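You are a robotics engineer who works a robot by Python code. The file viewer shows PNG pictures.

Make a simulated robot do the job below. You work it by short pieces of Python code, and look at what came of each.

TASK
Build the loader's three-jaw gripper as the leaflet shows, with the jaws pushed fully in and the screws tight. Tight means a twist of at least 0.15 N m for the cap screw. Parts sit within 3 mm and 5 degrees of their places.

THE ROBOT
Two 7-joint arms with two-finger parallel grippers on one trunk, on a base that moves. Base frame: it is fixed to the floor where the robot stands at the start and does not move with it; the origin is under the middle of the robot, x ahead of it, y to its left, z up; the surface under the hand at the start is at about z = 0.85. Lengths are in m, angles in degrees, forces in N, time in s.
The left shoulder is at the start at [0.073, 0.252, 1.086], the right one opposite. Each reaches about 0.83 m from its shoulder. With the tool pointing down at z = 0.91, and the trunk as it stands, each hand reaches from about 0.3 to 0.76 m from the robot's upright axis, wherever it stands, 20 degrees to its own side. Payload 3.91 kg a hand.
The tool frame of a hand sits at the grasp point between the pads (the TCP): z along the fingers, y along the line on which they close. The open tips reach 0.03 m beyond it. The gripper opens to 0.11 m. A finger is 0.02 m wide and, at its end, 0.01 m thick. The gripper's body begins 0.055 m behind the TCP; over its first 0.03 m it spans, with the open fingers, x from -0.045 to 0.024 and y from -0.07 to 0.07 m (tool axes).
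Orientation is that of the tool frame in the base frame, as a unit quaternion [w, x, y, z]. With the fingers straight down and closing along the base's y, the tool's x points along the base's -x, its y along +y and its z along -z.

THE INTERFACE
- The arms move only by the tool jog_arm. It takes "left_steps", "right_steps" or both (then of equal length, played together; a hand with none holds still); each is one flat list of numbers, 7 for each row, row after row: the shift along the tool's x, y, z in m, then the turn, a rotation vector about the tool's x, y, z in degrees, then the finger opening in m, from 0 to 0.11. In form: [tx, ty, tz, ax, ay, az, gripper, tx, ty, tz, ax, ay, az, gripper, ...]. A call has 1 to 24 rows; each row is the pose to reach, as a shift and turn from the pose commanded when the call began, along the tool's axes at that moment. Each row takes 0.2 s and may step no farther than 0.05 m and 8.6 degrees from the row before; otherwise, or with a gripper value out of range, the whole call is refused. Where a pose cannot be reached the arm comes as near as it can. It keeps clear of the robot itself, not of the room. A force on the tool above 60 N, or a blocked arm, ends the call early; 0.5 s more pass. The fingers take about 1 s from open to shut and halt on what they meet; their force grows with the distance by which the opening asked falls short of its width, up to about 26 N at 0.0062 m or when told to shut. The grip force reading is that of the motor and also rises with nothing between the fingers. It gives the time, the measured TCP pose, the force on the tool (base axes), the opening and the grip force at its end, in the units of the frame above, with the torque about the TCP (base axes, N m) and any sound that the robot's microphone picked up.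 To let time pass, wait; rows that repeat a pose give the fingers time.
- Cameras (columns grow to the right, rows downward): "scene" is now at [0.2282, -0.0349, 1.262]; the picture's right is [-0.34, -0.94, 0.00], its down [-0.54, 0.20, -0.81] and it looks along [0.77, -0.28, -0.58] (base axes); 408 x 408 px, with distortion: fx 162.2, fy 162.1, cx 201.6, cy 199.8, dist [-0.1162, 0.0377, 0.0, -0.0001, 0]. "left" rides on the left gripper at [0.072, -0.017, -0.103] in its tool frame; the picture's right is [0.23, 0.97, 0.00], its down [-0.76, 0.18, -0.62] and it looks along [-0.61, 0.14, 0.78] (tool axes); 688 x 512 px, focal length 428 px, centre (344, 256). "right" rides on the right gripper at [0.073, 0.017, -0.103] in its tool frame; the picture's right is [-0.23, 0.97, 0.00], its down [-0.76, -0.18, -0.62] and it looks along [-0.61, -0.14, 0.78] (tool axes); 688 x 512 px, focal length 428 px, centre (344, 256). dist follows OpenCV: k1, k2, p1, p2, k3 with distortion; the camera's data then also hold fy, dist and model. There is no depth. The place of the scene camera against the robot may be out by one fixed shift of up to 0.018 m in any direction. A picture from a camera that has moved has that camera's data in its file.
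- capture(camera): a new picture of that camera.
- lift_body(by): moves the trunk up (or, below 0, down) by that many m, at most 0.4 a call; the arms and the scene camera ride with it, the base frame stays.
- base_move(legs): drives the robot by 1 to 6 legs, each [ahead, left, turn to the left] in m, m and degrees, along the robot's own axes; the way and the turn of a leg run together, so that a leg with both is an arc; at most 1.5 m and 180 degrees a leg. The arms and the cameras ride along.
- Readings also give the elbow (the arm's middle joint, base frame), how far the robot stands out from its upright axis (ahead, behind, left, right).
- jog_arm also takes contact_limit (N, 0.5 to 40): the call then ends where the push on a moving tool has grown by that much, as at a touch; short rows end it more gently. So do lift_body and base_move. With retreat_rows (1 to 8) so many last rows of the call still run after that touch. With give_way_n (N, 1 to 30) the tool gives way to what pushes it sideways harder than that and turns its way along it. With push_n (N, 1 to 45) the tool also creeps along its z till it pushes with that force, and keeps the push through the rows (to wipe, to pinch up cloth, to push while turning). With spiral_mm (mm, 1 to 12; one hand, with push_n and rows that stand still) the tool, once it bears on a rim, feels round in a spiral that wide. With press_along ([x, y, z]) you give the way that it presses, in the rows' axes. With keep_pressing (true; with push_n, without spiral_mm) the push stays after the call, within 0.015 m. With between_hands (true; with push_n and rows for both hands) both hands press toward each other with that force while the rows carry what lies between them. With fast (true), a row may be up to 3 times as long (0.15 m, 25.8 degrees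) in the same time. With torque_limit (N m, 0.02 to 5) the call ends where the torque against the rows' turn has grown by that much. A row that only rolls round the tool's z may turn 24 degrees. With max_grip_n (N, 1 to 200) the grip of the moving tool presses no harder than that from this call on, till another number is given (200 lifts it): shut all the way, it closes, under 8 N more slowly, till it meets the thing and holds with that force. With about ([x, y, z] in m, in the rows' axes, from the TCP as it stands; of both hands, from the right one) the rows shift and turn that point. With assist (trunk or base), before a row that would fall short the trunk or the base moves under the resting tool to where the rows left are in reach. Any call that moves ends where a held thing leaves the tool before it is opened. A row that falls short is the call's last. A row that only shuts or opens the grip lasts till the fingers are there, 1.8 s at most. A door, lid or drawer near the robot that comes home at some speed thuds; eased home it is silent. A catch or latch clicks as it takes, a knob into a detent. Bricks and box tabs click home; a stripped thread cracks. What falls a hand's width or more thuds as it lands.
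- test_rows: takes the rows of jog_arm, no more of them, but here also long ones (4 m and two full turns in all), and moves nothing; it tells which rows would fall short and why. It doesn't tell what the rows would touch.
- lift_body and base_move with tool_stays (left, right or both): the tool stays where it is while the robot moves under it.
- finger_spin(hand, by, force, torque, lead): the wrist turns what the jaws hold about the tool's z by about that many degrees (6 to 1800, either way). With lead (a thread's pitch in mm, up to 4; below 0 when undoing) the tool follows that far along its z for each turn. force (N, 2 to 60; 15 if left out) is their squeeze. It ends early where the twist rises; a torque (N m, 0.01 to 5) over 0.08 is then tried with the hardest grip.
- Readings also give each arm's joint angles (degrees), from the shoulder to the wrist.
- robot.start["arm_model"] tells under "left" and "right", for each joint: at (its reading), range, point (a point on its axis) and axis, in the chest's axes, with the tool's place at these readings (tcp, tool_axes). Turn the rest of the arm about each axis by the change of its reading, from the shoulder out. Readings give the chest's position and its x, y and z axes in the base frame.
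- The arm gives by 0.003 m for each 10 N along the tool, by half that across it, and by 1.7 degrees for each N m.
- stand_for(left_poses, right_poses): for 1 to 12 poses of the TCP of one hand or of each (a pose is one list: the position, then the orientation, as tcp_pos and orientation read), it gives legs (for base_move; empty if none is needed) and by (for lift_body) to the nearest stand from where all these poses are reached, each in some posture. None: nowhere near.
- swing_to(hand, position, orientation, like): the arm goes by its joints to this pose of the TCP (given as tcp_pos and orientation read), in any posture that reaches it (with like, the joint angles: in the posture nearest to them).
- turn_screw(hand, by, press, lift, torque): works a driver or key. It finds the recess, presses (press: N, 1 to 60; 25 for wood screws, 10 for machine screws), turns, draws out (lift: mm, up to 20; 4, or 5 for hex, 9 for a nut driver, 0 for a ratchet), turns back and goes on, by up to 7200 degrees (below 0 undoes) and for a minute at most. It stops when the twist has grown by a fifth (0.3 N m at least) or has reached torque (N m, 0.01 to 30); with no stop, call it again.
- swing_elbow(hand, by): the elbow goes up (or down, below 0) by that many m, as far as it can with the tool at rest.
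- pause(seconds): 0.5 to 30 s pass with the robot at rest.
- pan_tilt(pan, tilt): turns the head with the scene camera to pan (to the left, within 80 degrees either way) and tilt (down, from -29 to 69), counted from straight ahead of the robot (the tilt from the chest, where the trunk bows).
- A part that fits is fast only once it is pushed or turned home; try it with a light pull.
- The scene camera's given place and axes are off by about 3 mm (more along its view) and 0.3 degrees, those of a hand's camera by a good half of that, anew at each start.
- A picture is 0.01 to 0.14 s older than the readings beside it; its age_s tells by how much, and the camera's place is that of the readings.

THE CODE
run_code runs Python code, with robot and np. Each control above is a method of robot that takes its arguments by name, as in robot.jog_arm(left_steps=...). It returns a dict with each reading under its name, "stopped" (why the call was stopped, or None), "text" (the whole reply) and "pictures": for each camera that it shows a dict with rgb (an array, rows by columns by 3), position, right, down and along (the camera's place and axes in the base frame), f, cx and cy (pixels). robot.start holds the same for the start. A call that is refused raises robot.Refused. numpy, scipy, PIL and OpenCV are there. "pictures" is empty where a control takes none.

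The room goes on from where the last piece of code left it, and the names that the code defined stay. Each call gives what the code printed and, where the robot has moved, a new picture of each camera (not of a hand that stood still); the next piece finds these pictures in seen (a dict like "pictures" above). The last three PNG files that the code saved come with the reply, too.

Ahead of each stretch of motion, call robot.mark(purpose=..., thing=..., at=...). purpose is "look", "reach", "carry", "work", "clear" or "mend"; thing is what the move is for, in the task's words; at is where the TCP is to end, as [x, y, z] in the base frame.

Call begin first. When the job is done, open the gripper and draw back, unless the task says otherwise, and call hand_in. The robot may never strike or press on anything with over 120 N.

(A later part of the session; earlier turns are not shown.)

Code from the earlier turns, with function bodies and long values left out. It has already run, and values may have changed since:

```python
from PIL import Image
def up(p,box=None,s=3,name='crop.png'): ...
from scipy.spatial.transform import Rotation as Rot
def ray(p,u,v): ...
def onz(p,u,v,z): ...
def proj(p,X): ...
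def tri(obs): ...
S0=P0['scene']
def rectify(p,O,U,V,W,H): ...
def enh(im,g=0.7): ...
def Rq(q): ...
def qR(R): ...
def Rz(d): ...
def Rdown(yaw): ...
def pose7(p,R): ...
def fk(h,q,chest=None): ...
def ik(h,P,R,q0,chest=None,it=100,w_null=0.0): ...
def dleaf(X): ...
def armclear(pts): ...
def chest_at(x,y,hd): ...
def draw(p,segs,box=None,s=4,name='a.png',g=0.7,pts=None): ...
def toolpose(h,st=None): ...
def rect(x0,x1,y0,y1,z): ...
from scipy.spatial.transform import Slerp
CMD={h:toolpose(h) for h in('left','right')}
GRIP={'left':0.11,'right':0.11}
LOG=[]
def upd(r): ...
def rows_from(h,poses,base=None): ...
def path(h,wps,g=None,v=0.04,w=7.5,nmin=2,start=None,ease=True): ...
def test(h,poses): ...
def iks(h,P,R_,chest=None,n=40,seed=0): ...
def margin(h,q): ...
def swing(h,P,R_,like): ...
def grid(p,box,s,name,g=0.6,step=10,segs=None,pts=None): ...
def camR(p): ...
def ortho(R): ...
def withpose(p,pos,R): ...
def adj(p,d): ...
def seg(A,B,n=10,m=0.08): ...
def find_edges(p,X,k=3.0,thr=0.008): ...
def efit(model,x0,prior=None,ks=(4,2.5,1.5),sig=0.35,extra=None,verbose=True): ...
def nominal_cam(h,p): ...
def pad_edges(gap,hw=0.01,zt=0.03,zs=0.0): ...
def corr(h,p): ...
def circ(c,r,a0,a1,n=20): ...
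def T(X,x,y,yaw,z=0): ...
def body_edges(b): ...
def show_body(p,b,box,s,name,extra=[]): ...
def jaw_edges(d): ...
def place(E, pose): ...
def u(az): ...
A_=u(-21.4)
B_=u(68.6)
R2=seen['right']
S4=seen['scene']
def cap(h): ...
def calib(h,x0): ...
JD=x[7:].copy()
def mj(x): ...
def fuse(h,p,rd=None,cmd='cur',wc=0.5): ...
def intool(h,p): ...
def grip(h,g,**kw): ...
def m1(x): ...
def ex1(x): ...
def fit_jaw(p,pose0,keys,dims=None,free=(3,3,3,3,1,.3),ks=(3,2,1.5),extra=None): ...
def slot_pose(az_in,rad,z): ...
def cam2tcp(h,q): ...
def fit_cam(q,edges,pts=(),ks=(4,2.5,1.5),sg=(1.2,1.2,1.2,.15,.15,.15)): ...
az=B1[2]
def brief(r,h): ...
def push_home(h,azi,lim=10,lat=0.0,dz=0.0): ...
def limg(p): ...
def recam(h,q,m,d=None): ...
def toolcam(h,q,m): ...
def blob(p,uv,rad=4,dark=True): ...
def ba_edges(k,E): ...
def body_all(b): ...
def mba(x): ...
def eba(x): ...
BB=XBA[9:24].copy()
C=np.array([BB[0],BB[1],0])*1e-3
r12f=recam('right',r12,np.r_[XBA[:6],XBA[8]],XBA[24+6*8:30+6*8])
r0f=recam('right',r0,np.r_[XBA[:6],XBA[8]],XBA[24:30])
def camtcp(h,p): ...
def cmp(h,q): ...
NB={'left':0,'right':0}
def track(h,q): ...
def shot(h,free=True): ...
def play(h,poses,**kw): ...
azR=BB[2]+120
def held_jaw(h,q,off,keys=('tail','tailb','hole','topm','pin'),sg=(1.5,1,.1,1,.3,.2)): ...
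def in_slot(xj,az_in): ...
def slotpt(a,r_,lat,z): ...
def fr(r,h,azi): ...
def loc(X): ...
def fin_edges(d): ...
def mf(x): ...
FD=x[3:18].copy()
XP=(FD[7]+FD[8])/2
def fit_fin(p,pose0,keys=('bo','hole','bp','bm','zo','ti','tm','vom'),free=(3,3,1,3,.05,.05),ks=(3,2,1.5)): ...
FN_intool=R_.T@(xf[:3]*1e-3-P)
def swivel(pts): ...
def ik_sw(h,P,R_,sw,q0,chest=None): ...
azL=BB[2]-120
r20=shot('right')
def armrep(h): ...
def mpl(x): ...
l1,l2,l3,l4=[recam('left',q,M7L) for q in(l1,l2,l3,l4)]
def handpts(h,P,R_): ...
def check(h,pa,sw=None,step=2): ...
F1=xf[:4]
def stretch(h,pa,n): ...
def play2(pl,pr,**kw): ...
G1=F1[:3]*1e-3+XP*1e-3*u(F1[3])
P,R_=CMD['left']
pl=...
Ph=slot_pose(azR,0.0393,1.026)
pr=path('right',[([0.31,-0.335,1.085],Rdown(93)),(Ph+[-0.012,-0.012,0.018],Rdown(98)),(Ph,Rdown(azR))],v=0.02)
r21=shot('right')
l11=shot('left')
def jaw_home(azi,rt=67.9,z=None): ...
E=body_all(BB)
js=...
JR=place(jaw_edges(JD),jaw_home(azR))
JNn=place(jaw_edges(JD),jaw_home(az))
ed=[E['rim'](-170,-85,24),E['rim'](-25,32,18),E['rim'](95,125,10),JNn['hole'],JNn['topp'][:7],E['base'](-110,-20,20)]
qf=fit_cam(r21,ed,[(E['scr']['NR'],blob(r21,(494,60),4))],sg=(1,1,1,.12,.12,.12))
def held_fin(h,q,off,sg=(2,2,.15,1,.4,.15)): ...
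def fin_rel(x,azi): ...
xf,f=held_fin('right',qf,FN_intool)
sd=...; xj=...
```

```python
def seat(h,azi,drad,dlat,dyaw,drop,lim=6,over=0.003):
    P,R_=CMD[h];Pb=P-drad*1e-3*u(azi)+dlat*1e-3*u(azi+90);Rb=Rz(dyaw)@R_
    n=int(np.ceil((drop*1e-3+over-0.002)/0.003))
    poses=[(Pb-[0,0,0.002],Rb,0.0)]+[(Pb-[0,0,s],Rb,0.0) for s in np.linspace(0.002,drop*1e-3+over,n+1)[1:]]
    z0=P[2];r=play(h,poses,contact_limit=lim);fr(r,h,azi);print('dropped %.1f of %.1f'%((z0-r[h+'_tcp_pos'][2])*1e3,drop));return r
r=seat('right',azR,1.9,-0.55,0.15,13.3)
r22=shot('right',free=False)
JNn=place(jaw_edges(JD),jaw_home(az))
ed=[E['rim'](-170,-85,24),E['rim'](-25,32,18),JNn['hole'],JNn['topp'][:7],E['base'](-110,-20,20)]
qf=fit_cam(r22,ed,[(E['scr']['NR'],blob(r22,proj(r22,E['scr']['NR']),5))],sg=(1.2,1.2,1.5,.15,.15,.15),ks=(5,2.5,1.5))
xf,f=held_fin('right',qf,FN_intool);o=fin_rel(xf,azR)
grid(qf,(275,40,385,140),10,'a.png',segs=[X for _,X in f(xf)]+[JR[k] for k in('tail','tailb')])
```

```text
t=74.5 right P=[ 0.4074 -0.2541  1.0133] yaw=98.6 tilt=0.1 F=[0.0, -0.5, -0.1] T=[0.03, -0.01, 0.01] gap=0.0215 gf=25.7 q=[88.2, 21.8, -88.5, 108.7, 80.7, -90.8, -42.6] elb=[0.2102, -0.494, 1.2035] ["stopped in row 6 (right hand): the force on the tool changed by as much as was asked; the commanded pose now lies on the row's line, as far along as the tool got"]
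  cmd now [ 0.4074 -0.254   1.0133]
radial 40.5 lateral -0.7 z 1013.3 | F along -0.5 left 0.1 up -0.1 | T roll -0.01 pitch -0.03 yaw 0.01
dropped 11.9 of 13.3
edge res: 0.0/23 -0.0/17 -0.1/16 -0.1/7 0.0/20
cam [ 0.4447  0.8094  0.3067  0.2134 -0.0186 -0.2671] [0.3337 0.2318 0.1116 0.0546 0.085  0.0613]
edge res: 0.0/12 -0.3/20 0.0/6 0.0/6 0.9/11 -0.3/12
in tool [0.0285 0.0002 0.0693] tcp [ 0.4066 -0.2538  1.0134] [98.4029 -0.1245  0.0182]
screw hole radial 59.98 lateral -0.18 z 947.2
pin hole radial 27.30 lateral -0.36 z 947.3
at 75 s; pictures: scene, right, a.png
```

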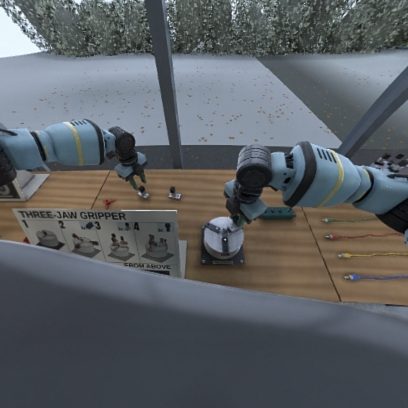

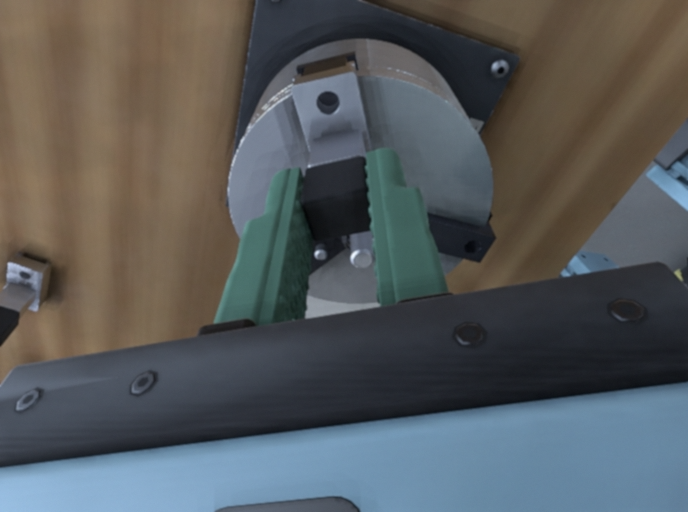

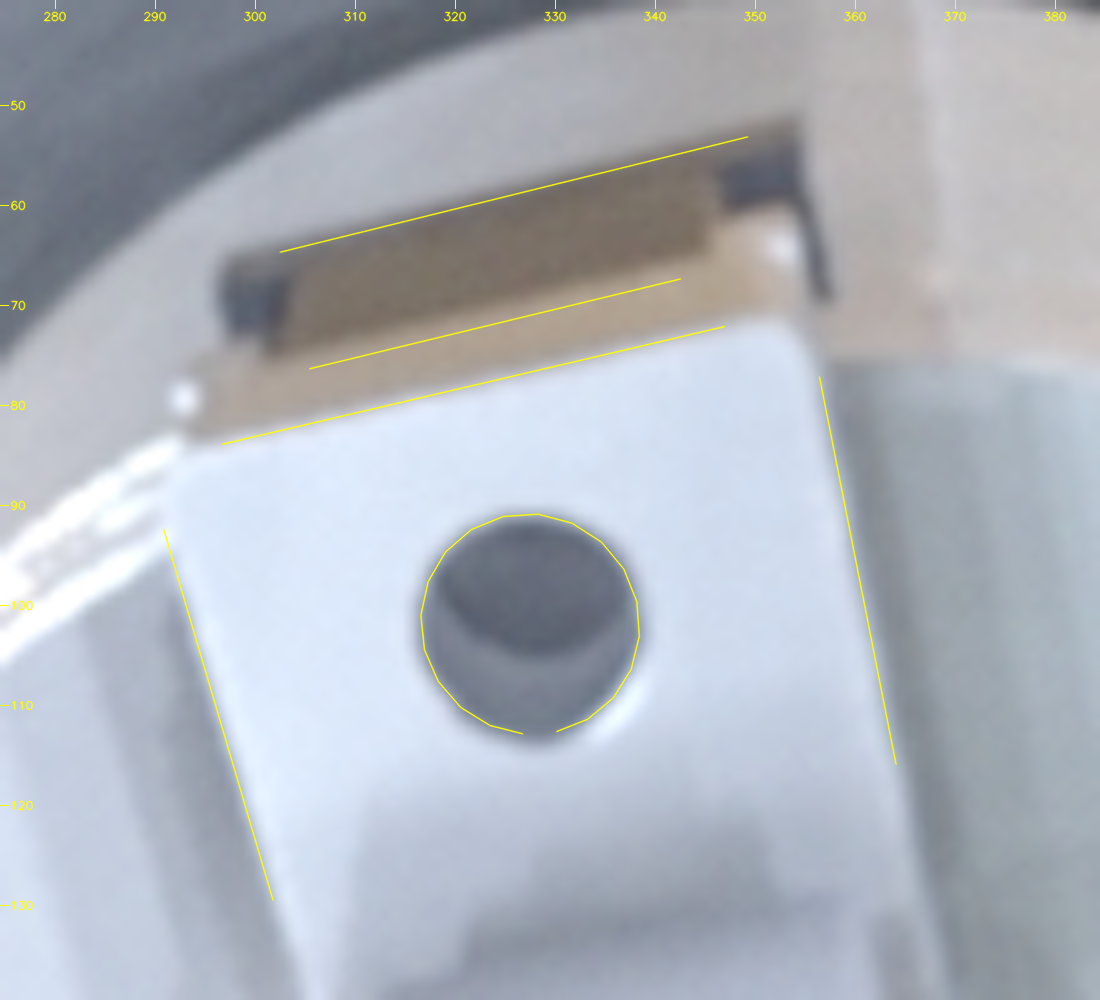

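```python
def press(h,dz=0.003,g=None):
    P,R_=CMD[h];g=GRIP[h] if g is None else g
    r=play(h,[(P-[0,0,dz/2],R_,g)]+[(P-[0,0,dz],R_,g)]*3);print([l for l in r['text'].split('\n') if 'mean' in l and l.startswith(h)]);return r,P
robot.mark(purpose='work',thing='first finger, pressed home on its jaw',at=[float(v) for v in CMD['right'][0]])
r,Pseat=press('right')
r23=shot('right',free=False)
Image.fromarray(np.hstack([enh(q['rgb'][40:130,280:380]) for q in(r22,r23)])).resize((1600,720),Image.BICUBIC).save('a.png')
```

```text
t=75.4 right P=[ 0.4074 -0.254   1.0133] yaw=98.6 tilt=0.1 F=[-0.8, -0.7, 4.6] T=[-0.01, 0.07, 0.01] gap=0.0215 gf=26.5 q=[88.1, 21.8, -88.5, 108.6, 80.8, -90.8, -42.7] elb=[0.2102, -0.494, 1.2035] []
['right_mean force: [-0.67, -0.1, 5.23]']
at 75 s; pictures: scene, a.png
```

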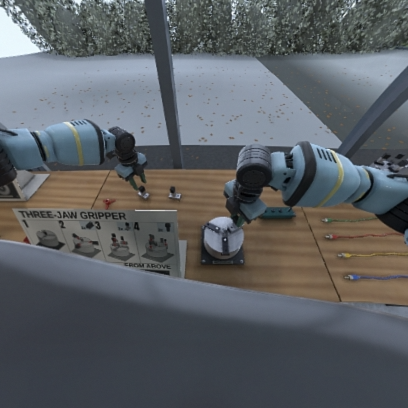

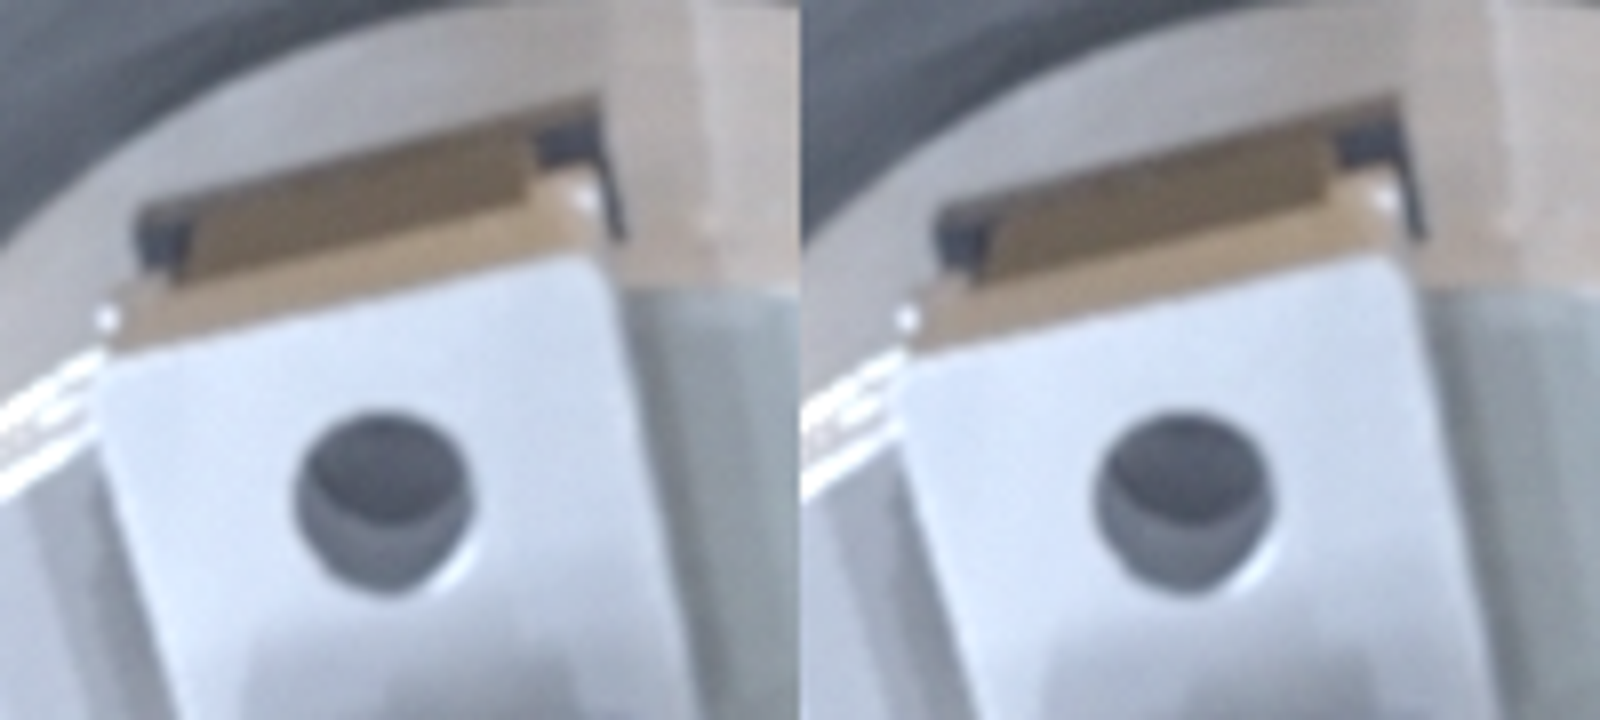

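```python
grid(r12f,(0,180,190,275),7,'a.png');grid(r0f,(190,165,380,305),7,'b.png');grid(l2,(0,0,225,135),6,'c.png')
SCR=[]
for a,b,c in[((112,243),(328.5,219.7),(160.5,51.5)),((69,241),(299,216),(126,49)),((26,238),(269.5,213.5),(91.5,46))]:
    t=tri([(r12f,*blob(r12f,a,4)),(r0f,*blob(r0f,b,3)),(l2,*blob(l2,c,3))]);print(t,t[0]@A_,t[0]@B_);SCR.append(t[0])
```

```text
(array([ 0.4563, -0.434 ,  0.8813]), [array([1.5, 0.3]), array([-0.5,  0.5]), array([-0.6, -1.1])]) 0.5831501306301077 -0.23757517471511136
(array([ 0.4447, -0.4635,  0.8818]), [array([1.5, 0.7]), array([-0.7,  0.4]), array([-0.4, -1.2])]) 0.5831783509622258 -0.26929071643246805
(array([ 0.4328, -0.4933,  0.8816]), [array([1.4, 0.5]), array([-0.5,  0.4]), array([-0.5, -1.1])]) 0.5829409480898561 -0.3014103007603595
at 75 s; pictures: a.png, b.png, c.png
```

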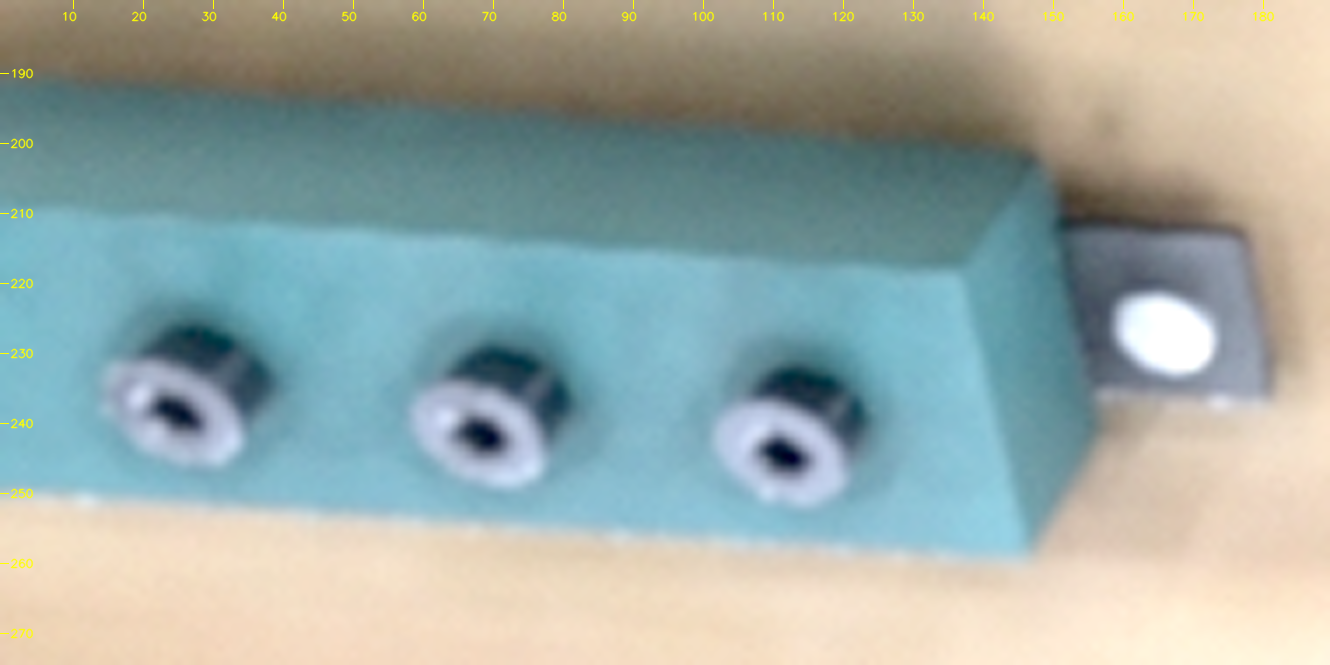

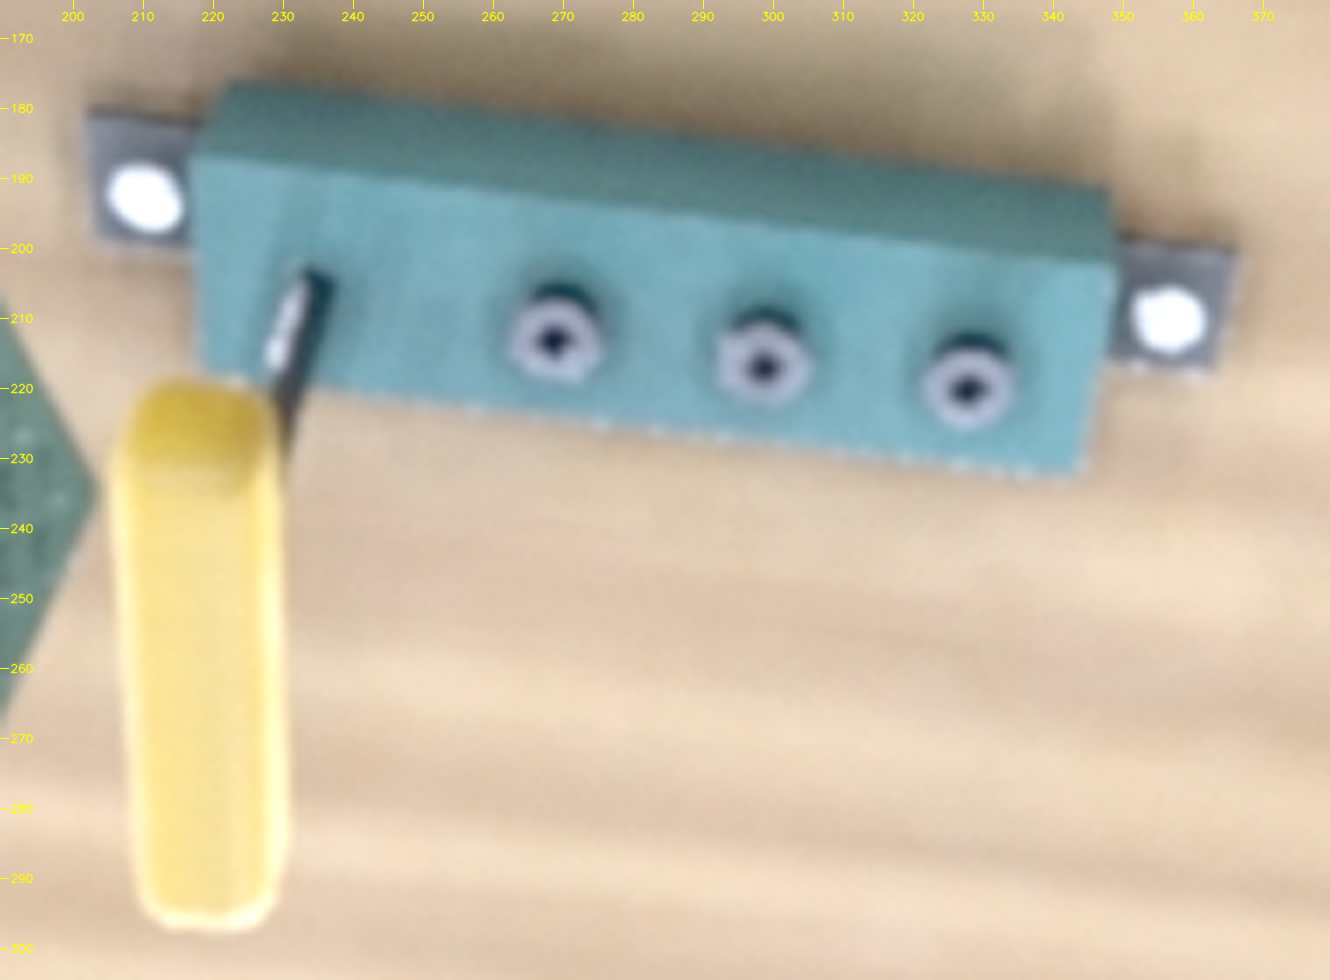

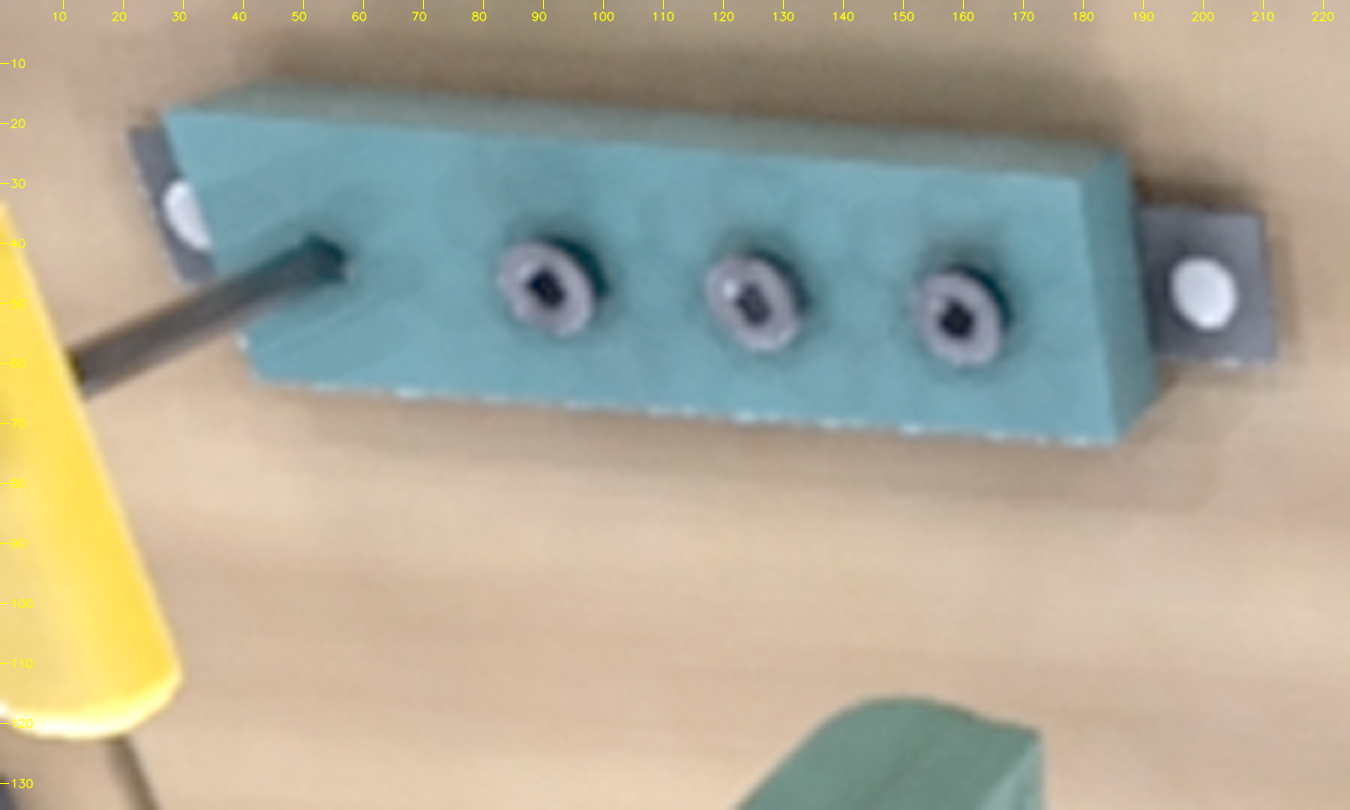

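```python
kb=tri([(r0f,235,205),(l2,54,43)]);print('key base',kb,kb[0]@A_,kb[0]@B_)
# handle as a capsule: centre, yaw, half length, radius
def sil(p,A,B,rad,n=10):
    out=[]
    for sg in(1,-1):
        X=seg(A,B,n,.05);d=(B-A)/np.linalg.norm(B-A);v=X-p['position'];nn=np.cross(d,v);nn/=np.linalg.norm(nn,axis=1)[:,None];out.append(X+sg*rad*nn)
    return out
fe=tri([(r0f,219.5,289),(l2,8,109)]);print('far end',fe)
for z in(0.965,0.975,0.985):
    a,b=onz(r0f,218,228,z),onz(r0f,219.7,289,z);print(z,a,b,(a+b)/2,np.linalg.norm(a-b),np.degrees(np.arctan2(*(b-a)[1::-1])),'width',np.linalg.norm(onz(r0f,206,260,z)-onz(r0f,231,260,z)))
grid(r20,(0,0,130,70),8,'a.png')
grid(S0,(270,190,370,260),10,'b.png')
grid(S4,(225,250,275,300),16,'c.png',pts=[R2['position']])
```

```text
key base (array([ 0.4201, -0.5287,  0.8725]), [array([-0.6,  0.6]), array([ 0.6, -0.7])]) 0.5840173941096986 -0.3389249319611864
far end (array([ 0.4478, -0.5332,  0.9747]), [array([-0.1,  0.1]), array([ 0.2, -0.1])])
0.965 [ 0.3883 -0.5112  0.965 ] [ 0.4556 -0.5386  0.965 ] [ 0.422  -0.5249  0.965 ] 0.07268723226438269 -22.20748560255947 width 0.02286299331691976
0.975 [ 0.3823 -0.5061  0.975 ] [ 0.4474 -0.5327  0.975 ] [ 0.4149 -0.5194  0.975 ] 0.07029436371762514 -22.20748560255948 width 0.022110342048072395
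0.985 [ 0.3764 -0.501   0.985 ] [ 0.4392 -0.5267  0.985 ] [ 0.4078 -0.5139  0.985 ] 0.06790149517086758 -22.207485602559487 width 0.021357690779225162
at 75 s; pictures: a.png, b.png, c.png
```

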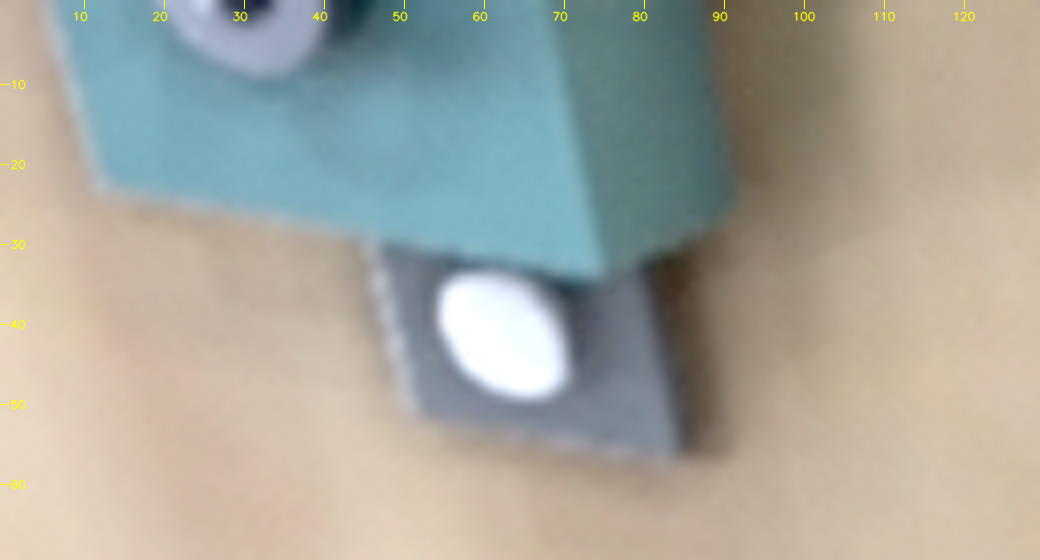

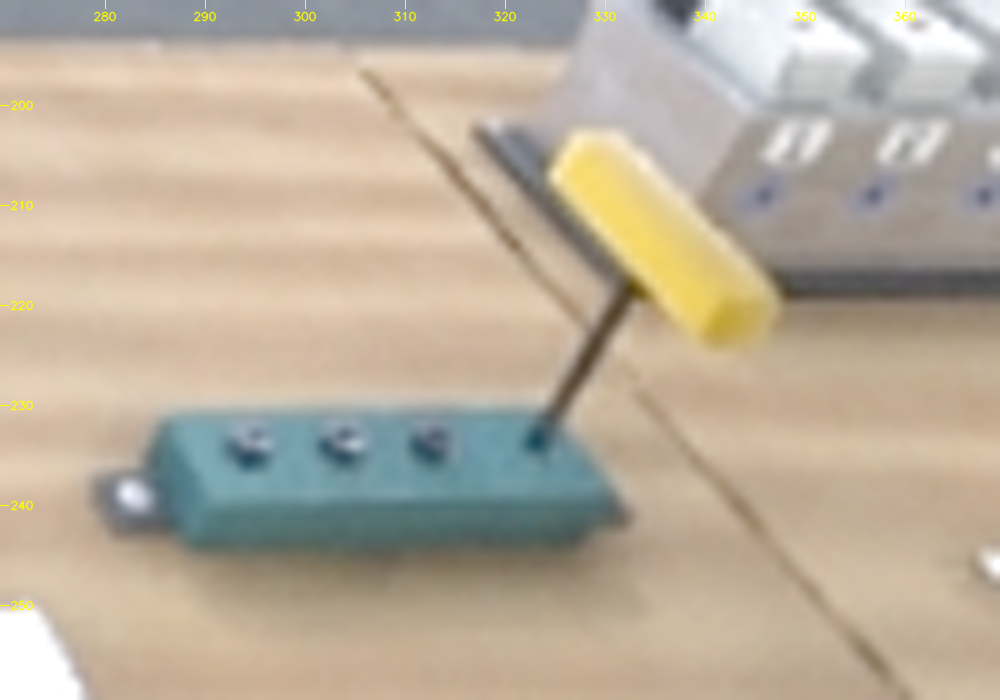

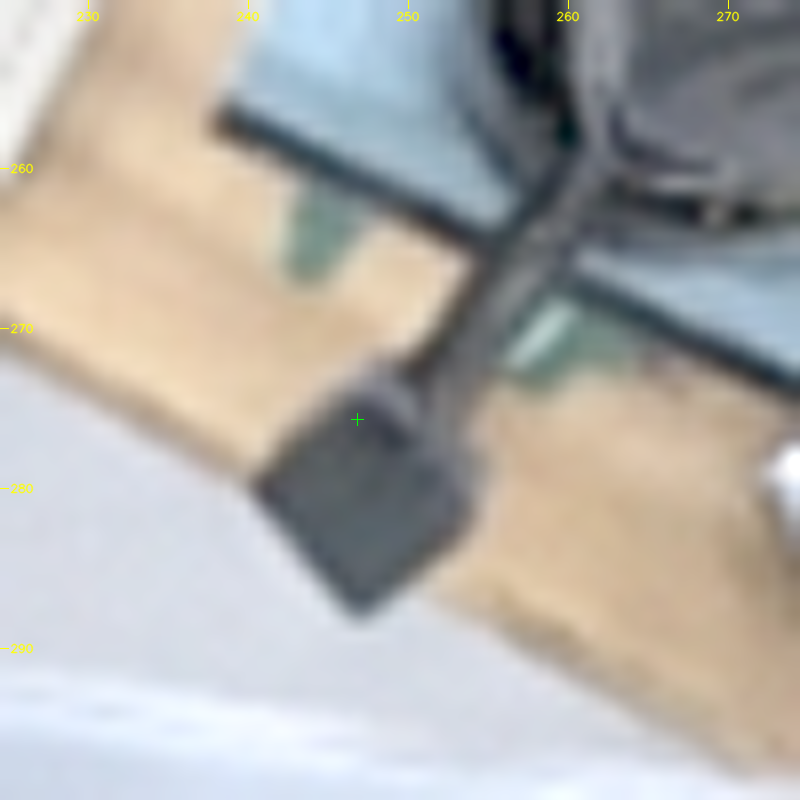

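```python
xf,sd,f=fit_fin(l11,F1,keys=('bo','hole','bp','bm','zo','ti','tp','vop'));print(xf)
G1=xf[:3]*1e-3+XP*1e-3*u(xf[3]);G1[2]=0.9215;Rg=Rdown(xf[3])
pl=path('left',[(G1,Rg)],g=0.032,v=0.012,nmin=3)
P,R_=CMD['right']
pr=[(Pseat+[0,0,-0.001],R_,0.034)]*len(pl)
robot.mark(purpose='clear',thing='first finger (left hand reaches the second finger)',at=[float(v) for v in Pseat])
r=play2(pl,pr)
r=grip('left',0.0)
l12=shot('left');cmp('left',l12)
xf,sd,f=fit_fin(l12,xf[:4],keys=('bo','hole','bp','bm','zo'),free=(3,3,.3,3,.05,.05));P,R_=l12['tcp'];F1_intool=R_.T@(xf[:3]*1e-3-P);print(xf,'in tool',F1_intool)
zg1=CMD['left'][0][2]
```

```text
edge res: 0.3/12 -0.1/20 -0.1/6 0.1/6 1.1/12 -0.2/12 -0.0/8 -0.2/8
[ 756.0386   34.0216  853.1524 -143.871     0.0054    0.0317]
t=76.8 left P=[0.7334 0.0162 0.9217] yaw=-143.6 tilt=0.2 F=[-0.3, 0.1, 0.7] T=[0.02, 0.02, 0.02] gap=0.0323 gf=0.1 q=[96.4, 46.0, -114.1, 77.4, 94.7, -65.1, -82.4] elb=[0.5716, 0.2469, 1.2369] []
t=76.8 right P=[ 0.4071 -0.2544  1.0119] yaw=98.6 tilt=0.1 F=[-0.7, 0.3, 0.3] T=[0.01, -0.02, -0.04] gap=0.0333 gf=0.0 q=[88.1, 21.8, -88.5, 108.6, 80.6, -90.8, -42.6] elb=[0.2102, -0.494, 1.2035] []
t=77.4 left P=[0.7331 0.0159 0.9222] yaw=-143.6 tilt=0.2 F=[0.2, 0.1, 0.3] T=[-0.01, 0.04, -0.02] gap=0.0216 gf=25.8 q=[96.4, 46.1, -114.1, 77.4, 94.7, -65.1, -82.5] elb=[0.5728, 0.2478, 1.2381] []
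cmd [0.7325 0.0166 0.9218] read-cmd [ 0.5566 -0.7003  0.373 ] cam-cmd [-0.493   0.2066  0.281 ] rot cam [-0.0334 -0.0612  0.1468]
edge res: 0.0/12 -0.5/20 -0.2/6 0.1/6 1.1/9
[ 755.9823   33.7025  852.5563 -143.0712   -0.0278   -0.003 ] in tool [ 0.0291 -0.0001  0.0694]
at 77 s; pictures: scene, right, left
```

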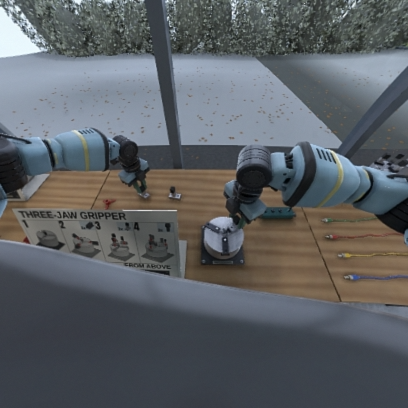

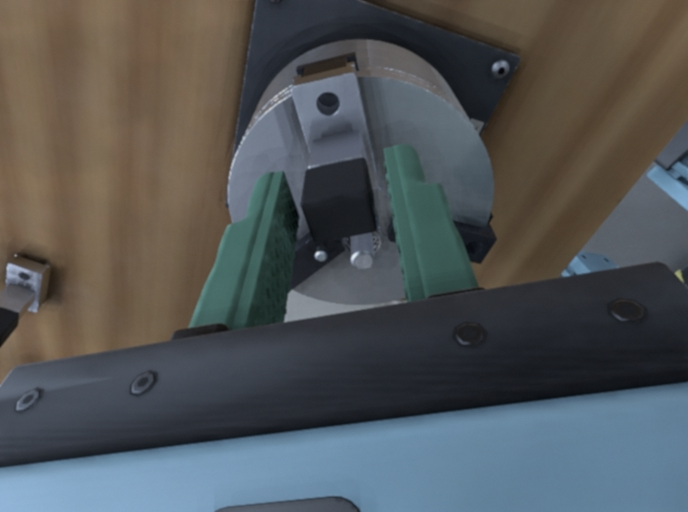

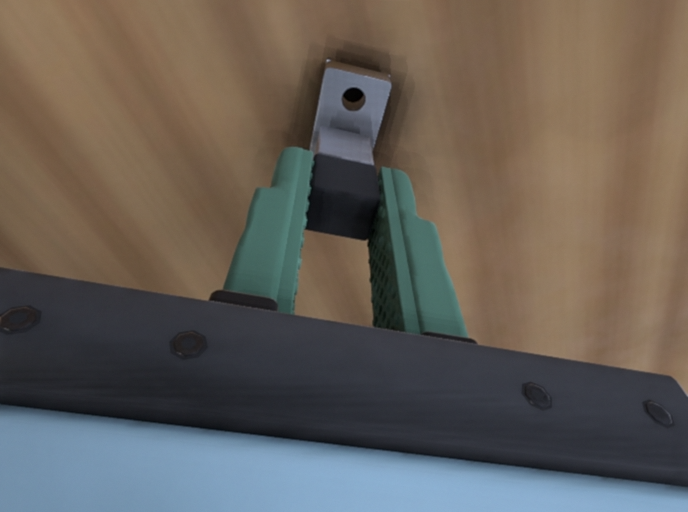

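```python
r24=shot('right',free=False)
P,R_=CMD['left']
Ph=slot_pose(azL,0.0385+0.0008,1.026)
pl=path('left',[(P+[-0.003,-0.003,0.04],R_),([0.68,-0.05,1.01],Rdown(-143)),([0.58,-0.135,1.035],Rdown(-142)),([0.48,-0.178,1.036],Rdown(azL)),(Ph,Rdown(azL))],v=0.035)
P,R_=CMD['right']
S1_=SCR[0].copy()
pr=path('right',[(P+[0,-0.001,0.034],R_),([0.425,-0.32,1.05],Rdown(98.7)),([0.452,-0.42,0.99],Rdown(98.7)),([S1_[0],S1_[1],0.93],Rdown(98.7))],g=0.026,v=0.025)
pr=[(a,b,0.034 if i<3 else 0.026) for i,(a,b,c) in enumerate(pr)]
print(len(pl),len(pr));check('left',pl+[(Ph-[0,0,0.013],Rdown(azL),0)],15,step=1);test('left',pl);test('right',pr+[([S1_[0],S1_[1],0.904],Rdown(98.7),0.02)])
KA,KB=np.array([0.4206,-0.524,0.967])-0.03*A_,np.array([0.4206,-0.524,0.967])+0.03*A_
def dkey(X):
    d=KB-KA;s=np.clip((X-KA)@d/(d@d),0,1);return np.linalg.norm(X-KA-s[:,None]*d,axis=1)-0.0125
def handdense(h,P,R_):
    sg=1 if h=='right' else -1
    X=[[a,b,c] for a in np.linspace(-.045,.024,6) for b in np.linspace(-.07,.07,9) for c in(-.055,-.07,-.085)]+[[.072+a,.017*sg+b,-.11+c] for a in(-.015,.01,.03) for b in(-.018,0,.018) for c in(-.02,.017)]
    return np.array(X)@R_.T+P
print('key',[round(dkey(handdense('right',np.array(a),b)).min(),3) for a,b,c in pr+[([S1_[0],S1_[1],0.904],Rdown(98.7),0.02)]])
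```

```text
14 13
arm axis to leaflet [0.124 0.141 0.154 0.166 0.172 0.177 0.18  0.182 0.183 0.177 0.164 0.154 0.143 0.138 0.128] 
hand to leaflet [0.183 0.172 0.161 0.149 0.138 0.125 0.11  0.093 0.074 0.06  0.051 0.041 0.035 0.041 0.04 ] 
j7 [-82. -80. -76. -71. -66. -61. -56. -50. -45. -39. -34. -28. -23. -20. -20.]
test: left hand would fall short: row 13, 14 (row 13: the arm would meet the other arm; short by 0.004 m and 0.0 degrees; the last pose is in reach with the trunk moved by -0.1 m; with assist the robot looks for a place from which the rows are in reach)
test: every row is in reach
key [np.float64(0.206), np.float64(0.217), np.float64(0.208), np.float64(0.192), np.float64(0.181), np.float64(0.168), np.float64(0.15), np.float64(0.124), np.float64(0.101), np.float64(0.081), np.float64(0.061), np.float64(0.041), np.float64(0.036), np.float64(0.018)]
at 77 s; pictures: scene
```

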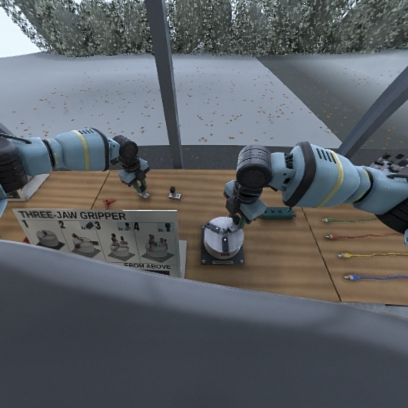

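```python
robot.mark(purpose='carry',thing='second finger, to the left-hand jaw (right hand reaches for the first screw)',at=[float(v) for v in slot_pose(azL,0.0393,1.013)])
r=play2(pl,pr);armrep('left');NB['right']=0
l13=shot('left');r25=shot('right');cmp('left',l13);cmp('right',r25)
JLl=place(jaw_edges(JD),jaw_home(azL))
ed=[E['rim'](85,170,24),E['rim'](-32,25,18),JNn['hole'],JNn['topm'][:7],E['base'](20,110,20)]
grid(l13,(160,0,490,310),3.5,'a.png',segs=ed+[JLl[k] for k in('tail','tailb')]+list(place(fin_edges(FD),np.r_[(C*1e3-68*u(azR))[:2],943.5,azR]).values()),pts=list(E['scr'].values()))
grid(r25,(250,20,440,230),5,'b.png',segs=[circ(s_,0.00725,0,360,30) for s_ in SCR[:2]])
```

```text
t=80.7 left P=[ 0.4301 -0.1891  1.0247] yaw=-141.5 tilt=0.1 F=[-0.2, -0.2, -1.2] T=[-0.01, 0.0, -0.03] gap=0.0216 gf=25.6 q=[107.9, 16.4, -108.2, 109.4, 94.4, -72.6, -20.3] elb=[0.5571, 0.0785, 1.3036] []
t=80.7 right P=[ 0.4555 -0.4343  0.9305] yaw=98.8 tilt=0.0 F=[0.9, 0.1, -0.6] T=[0.01, 0.02, 0.0] gap=0.0259 gf=0.1 q=[82.0, 30.6, -89.3, 82.5, 77.4, -80.9, -76.5] elb=[0.1648, -0.5206, 1.1745] []
left swivel 17 arm-to-leaflet 0.138
cmd [ 0.4306 -0.1894  1.0256] read-cmd [-0.5332  0.2501 -0.935 ] cam-cmd [-1.8353  0.6126 -0.5248] rot cam [ 0.2049  0.0565 -0.2135]
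cmd [ 0.4558 -0.4339  0.9303] read-cmd [-0.3481 -0.3587  0.2326] cam-cmd [ 0.3481  0.3587 -0.2326] rot cam [0.0215 0.018  0.0903]
at 81 s; pictures: scene, right, left, a.png, b.png
```

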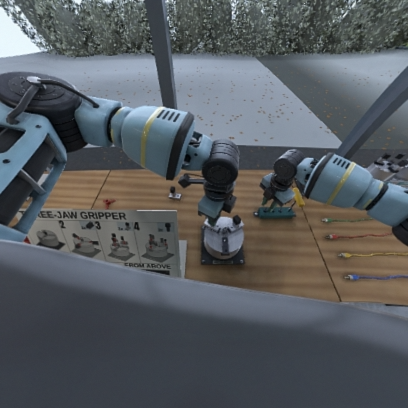

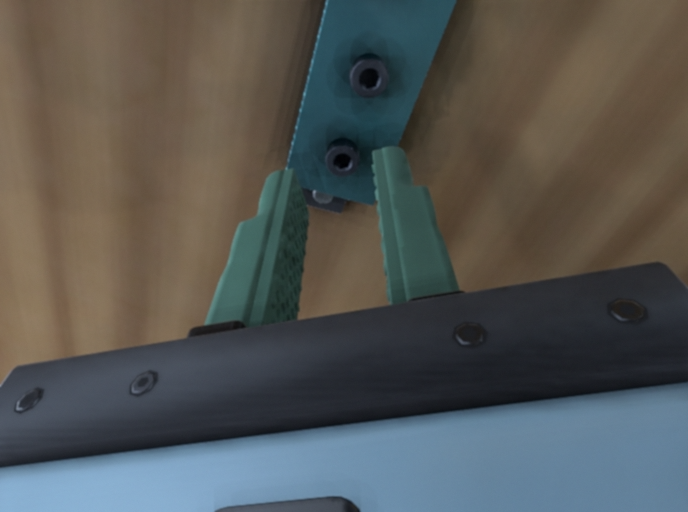

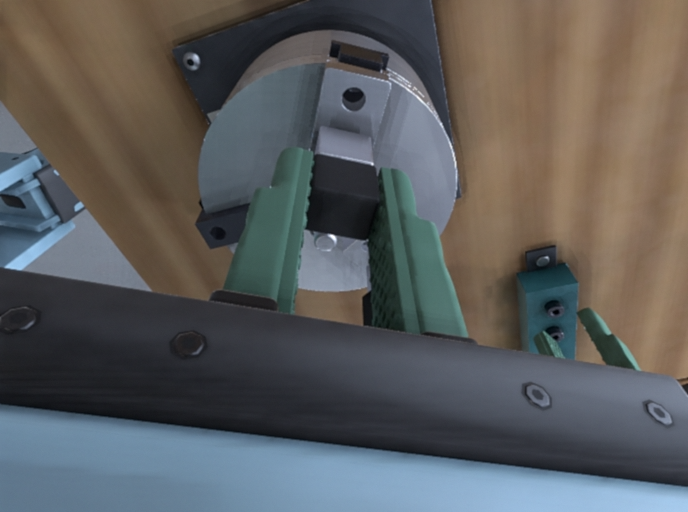

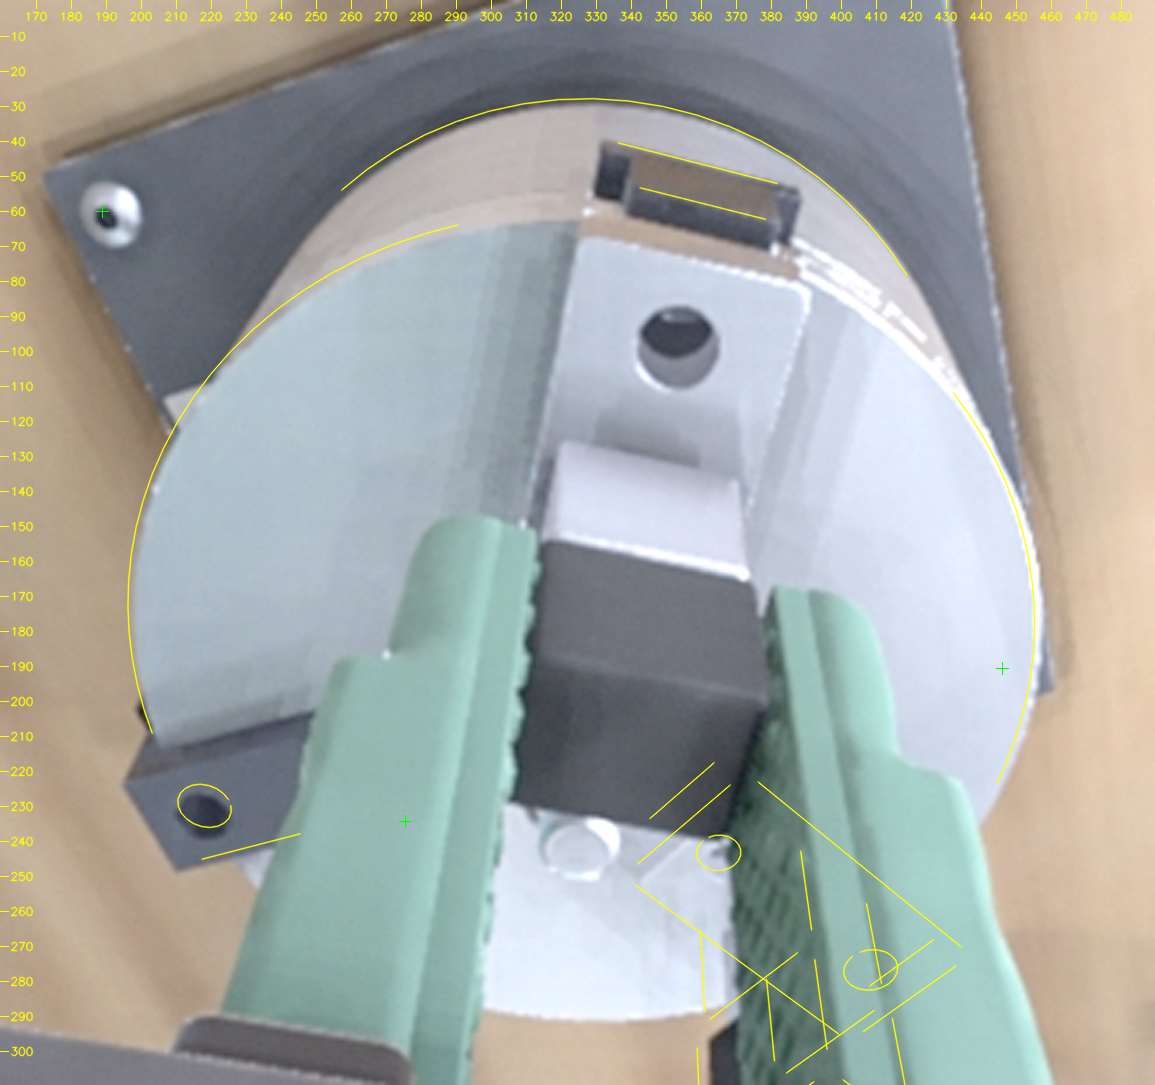

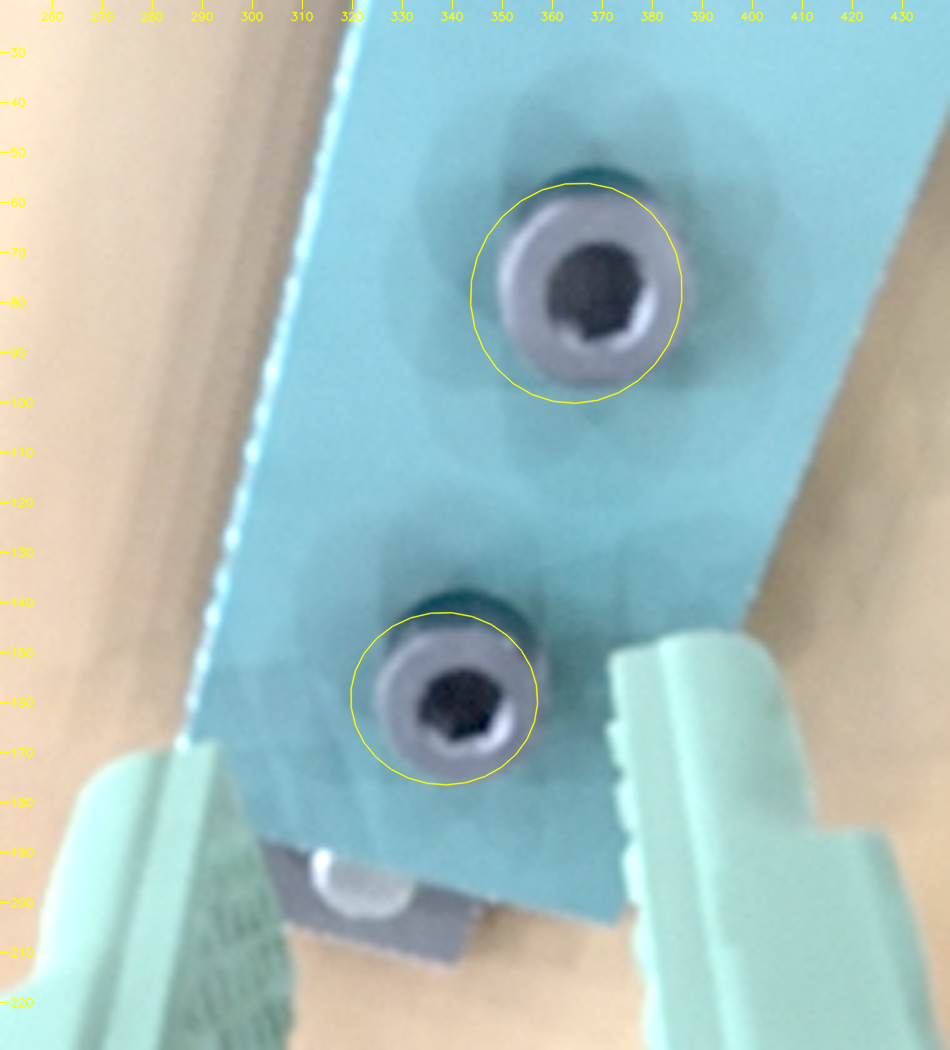

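```python
ed=[E['rim'](85,170,24),E['rim'](-32,25,18),E['rim'](-135,-112,10),JNn['hole'],JNn['topm'][:7],E['base'](20,110,20)]
qf=fit_cam(l13,ed,[(E['scr']['NL'],blob(l13,(190,61.5),4))],sg=(1,1,1,.12,.12,.12))
xf,f=held_fin('left',qf,F1_intool);o=fin_rel(xf,azL)
def jaw_tail(q,azi):
    xj,sd=efit(lambda x:[(q,place(jaw_edges(JD),np.r_[(C*1e3-x[0]*u(azi)+x[1]*u(azi+90))[:2],BB[5],azi])[k]) for k in('tail','tailb','fvp','fvm')],[67.9,0],prior=(np.array([67.9,0]),np.array([2,.5])),ks=(2.5,1.5));print('jaw tail',xj,sd);return xj
xj=jaw_tail(qf,azL)
grid(qf,(300,25,410,125),10,'a.png',segs=[X for _,X in f(xf)]+[JLl[k] for k in('tail','tailb','topp','topm','flp','flm')])
```

```text
edge res: 0.0/23 -0.1/17 0.2/7 0.2/14 0.5/6 0.0/20
cam [-0.7276 -0.4063  0.5322  0.1553 -0.0339  0.0398] [0.3159 0.255  0.1021 0.0568 0.0782 0.0605]
edge res: 0.1/12 -0.4/20 -0.3/6 0.2/6 1.0/12 -0.2/12
in tool [ 0.0292 -0.0001  0.0693] tcp [ 0.4295 -0.1884  1.0243] [-141.0229    0.2824   -0.0179]
screw hole radial 59.32 lateral -2.07 z 958.2
pin hole radial 26.65 lateral -1.92 z 958.0
edge res: -0.7/10 0.3/12 -0.0/3 0.0/0
jaw tail [68.2974 -0.1081] [0.0424 0.1059]
at 81 s; pictures: a.png
```

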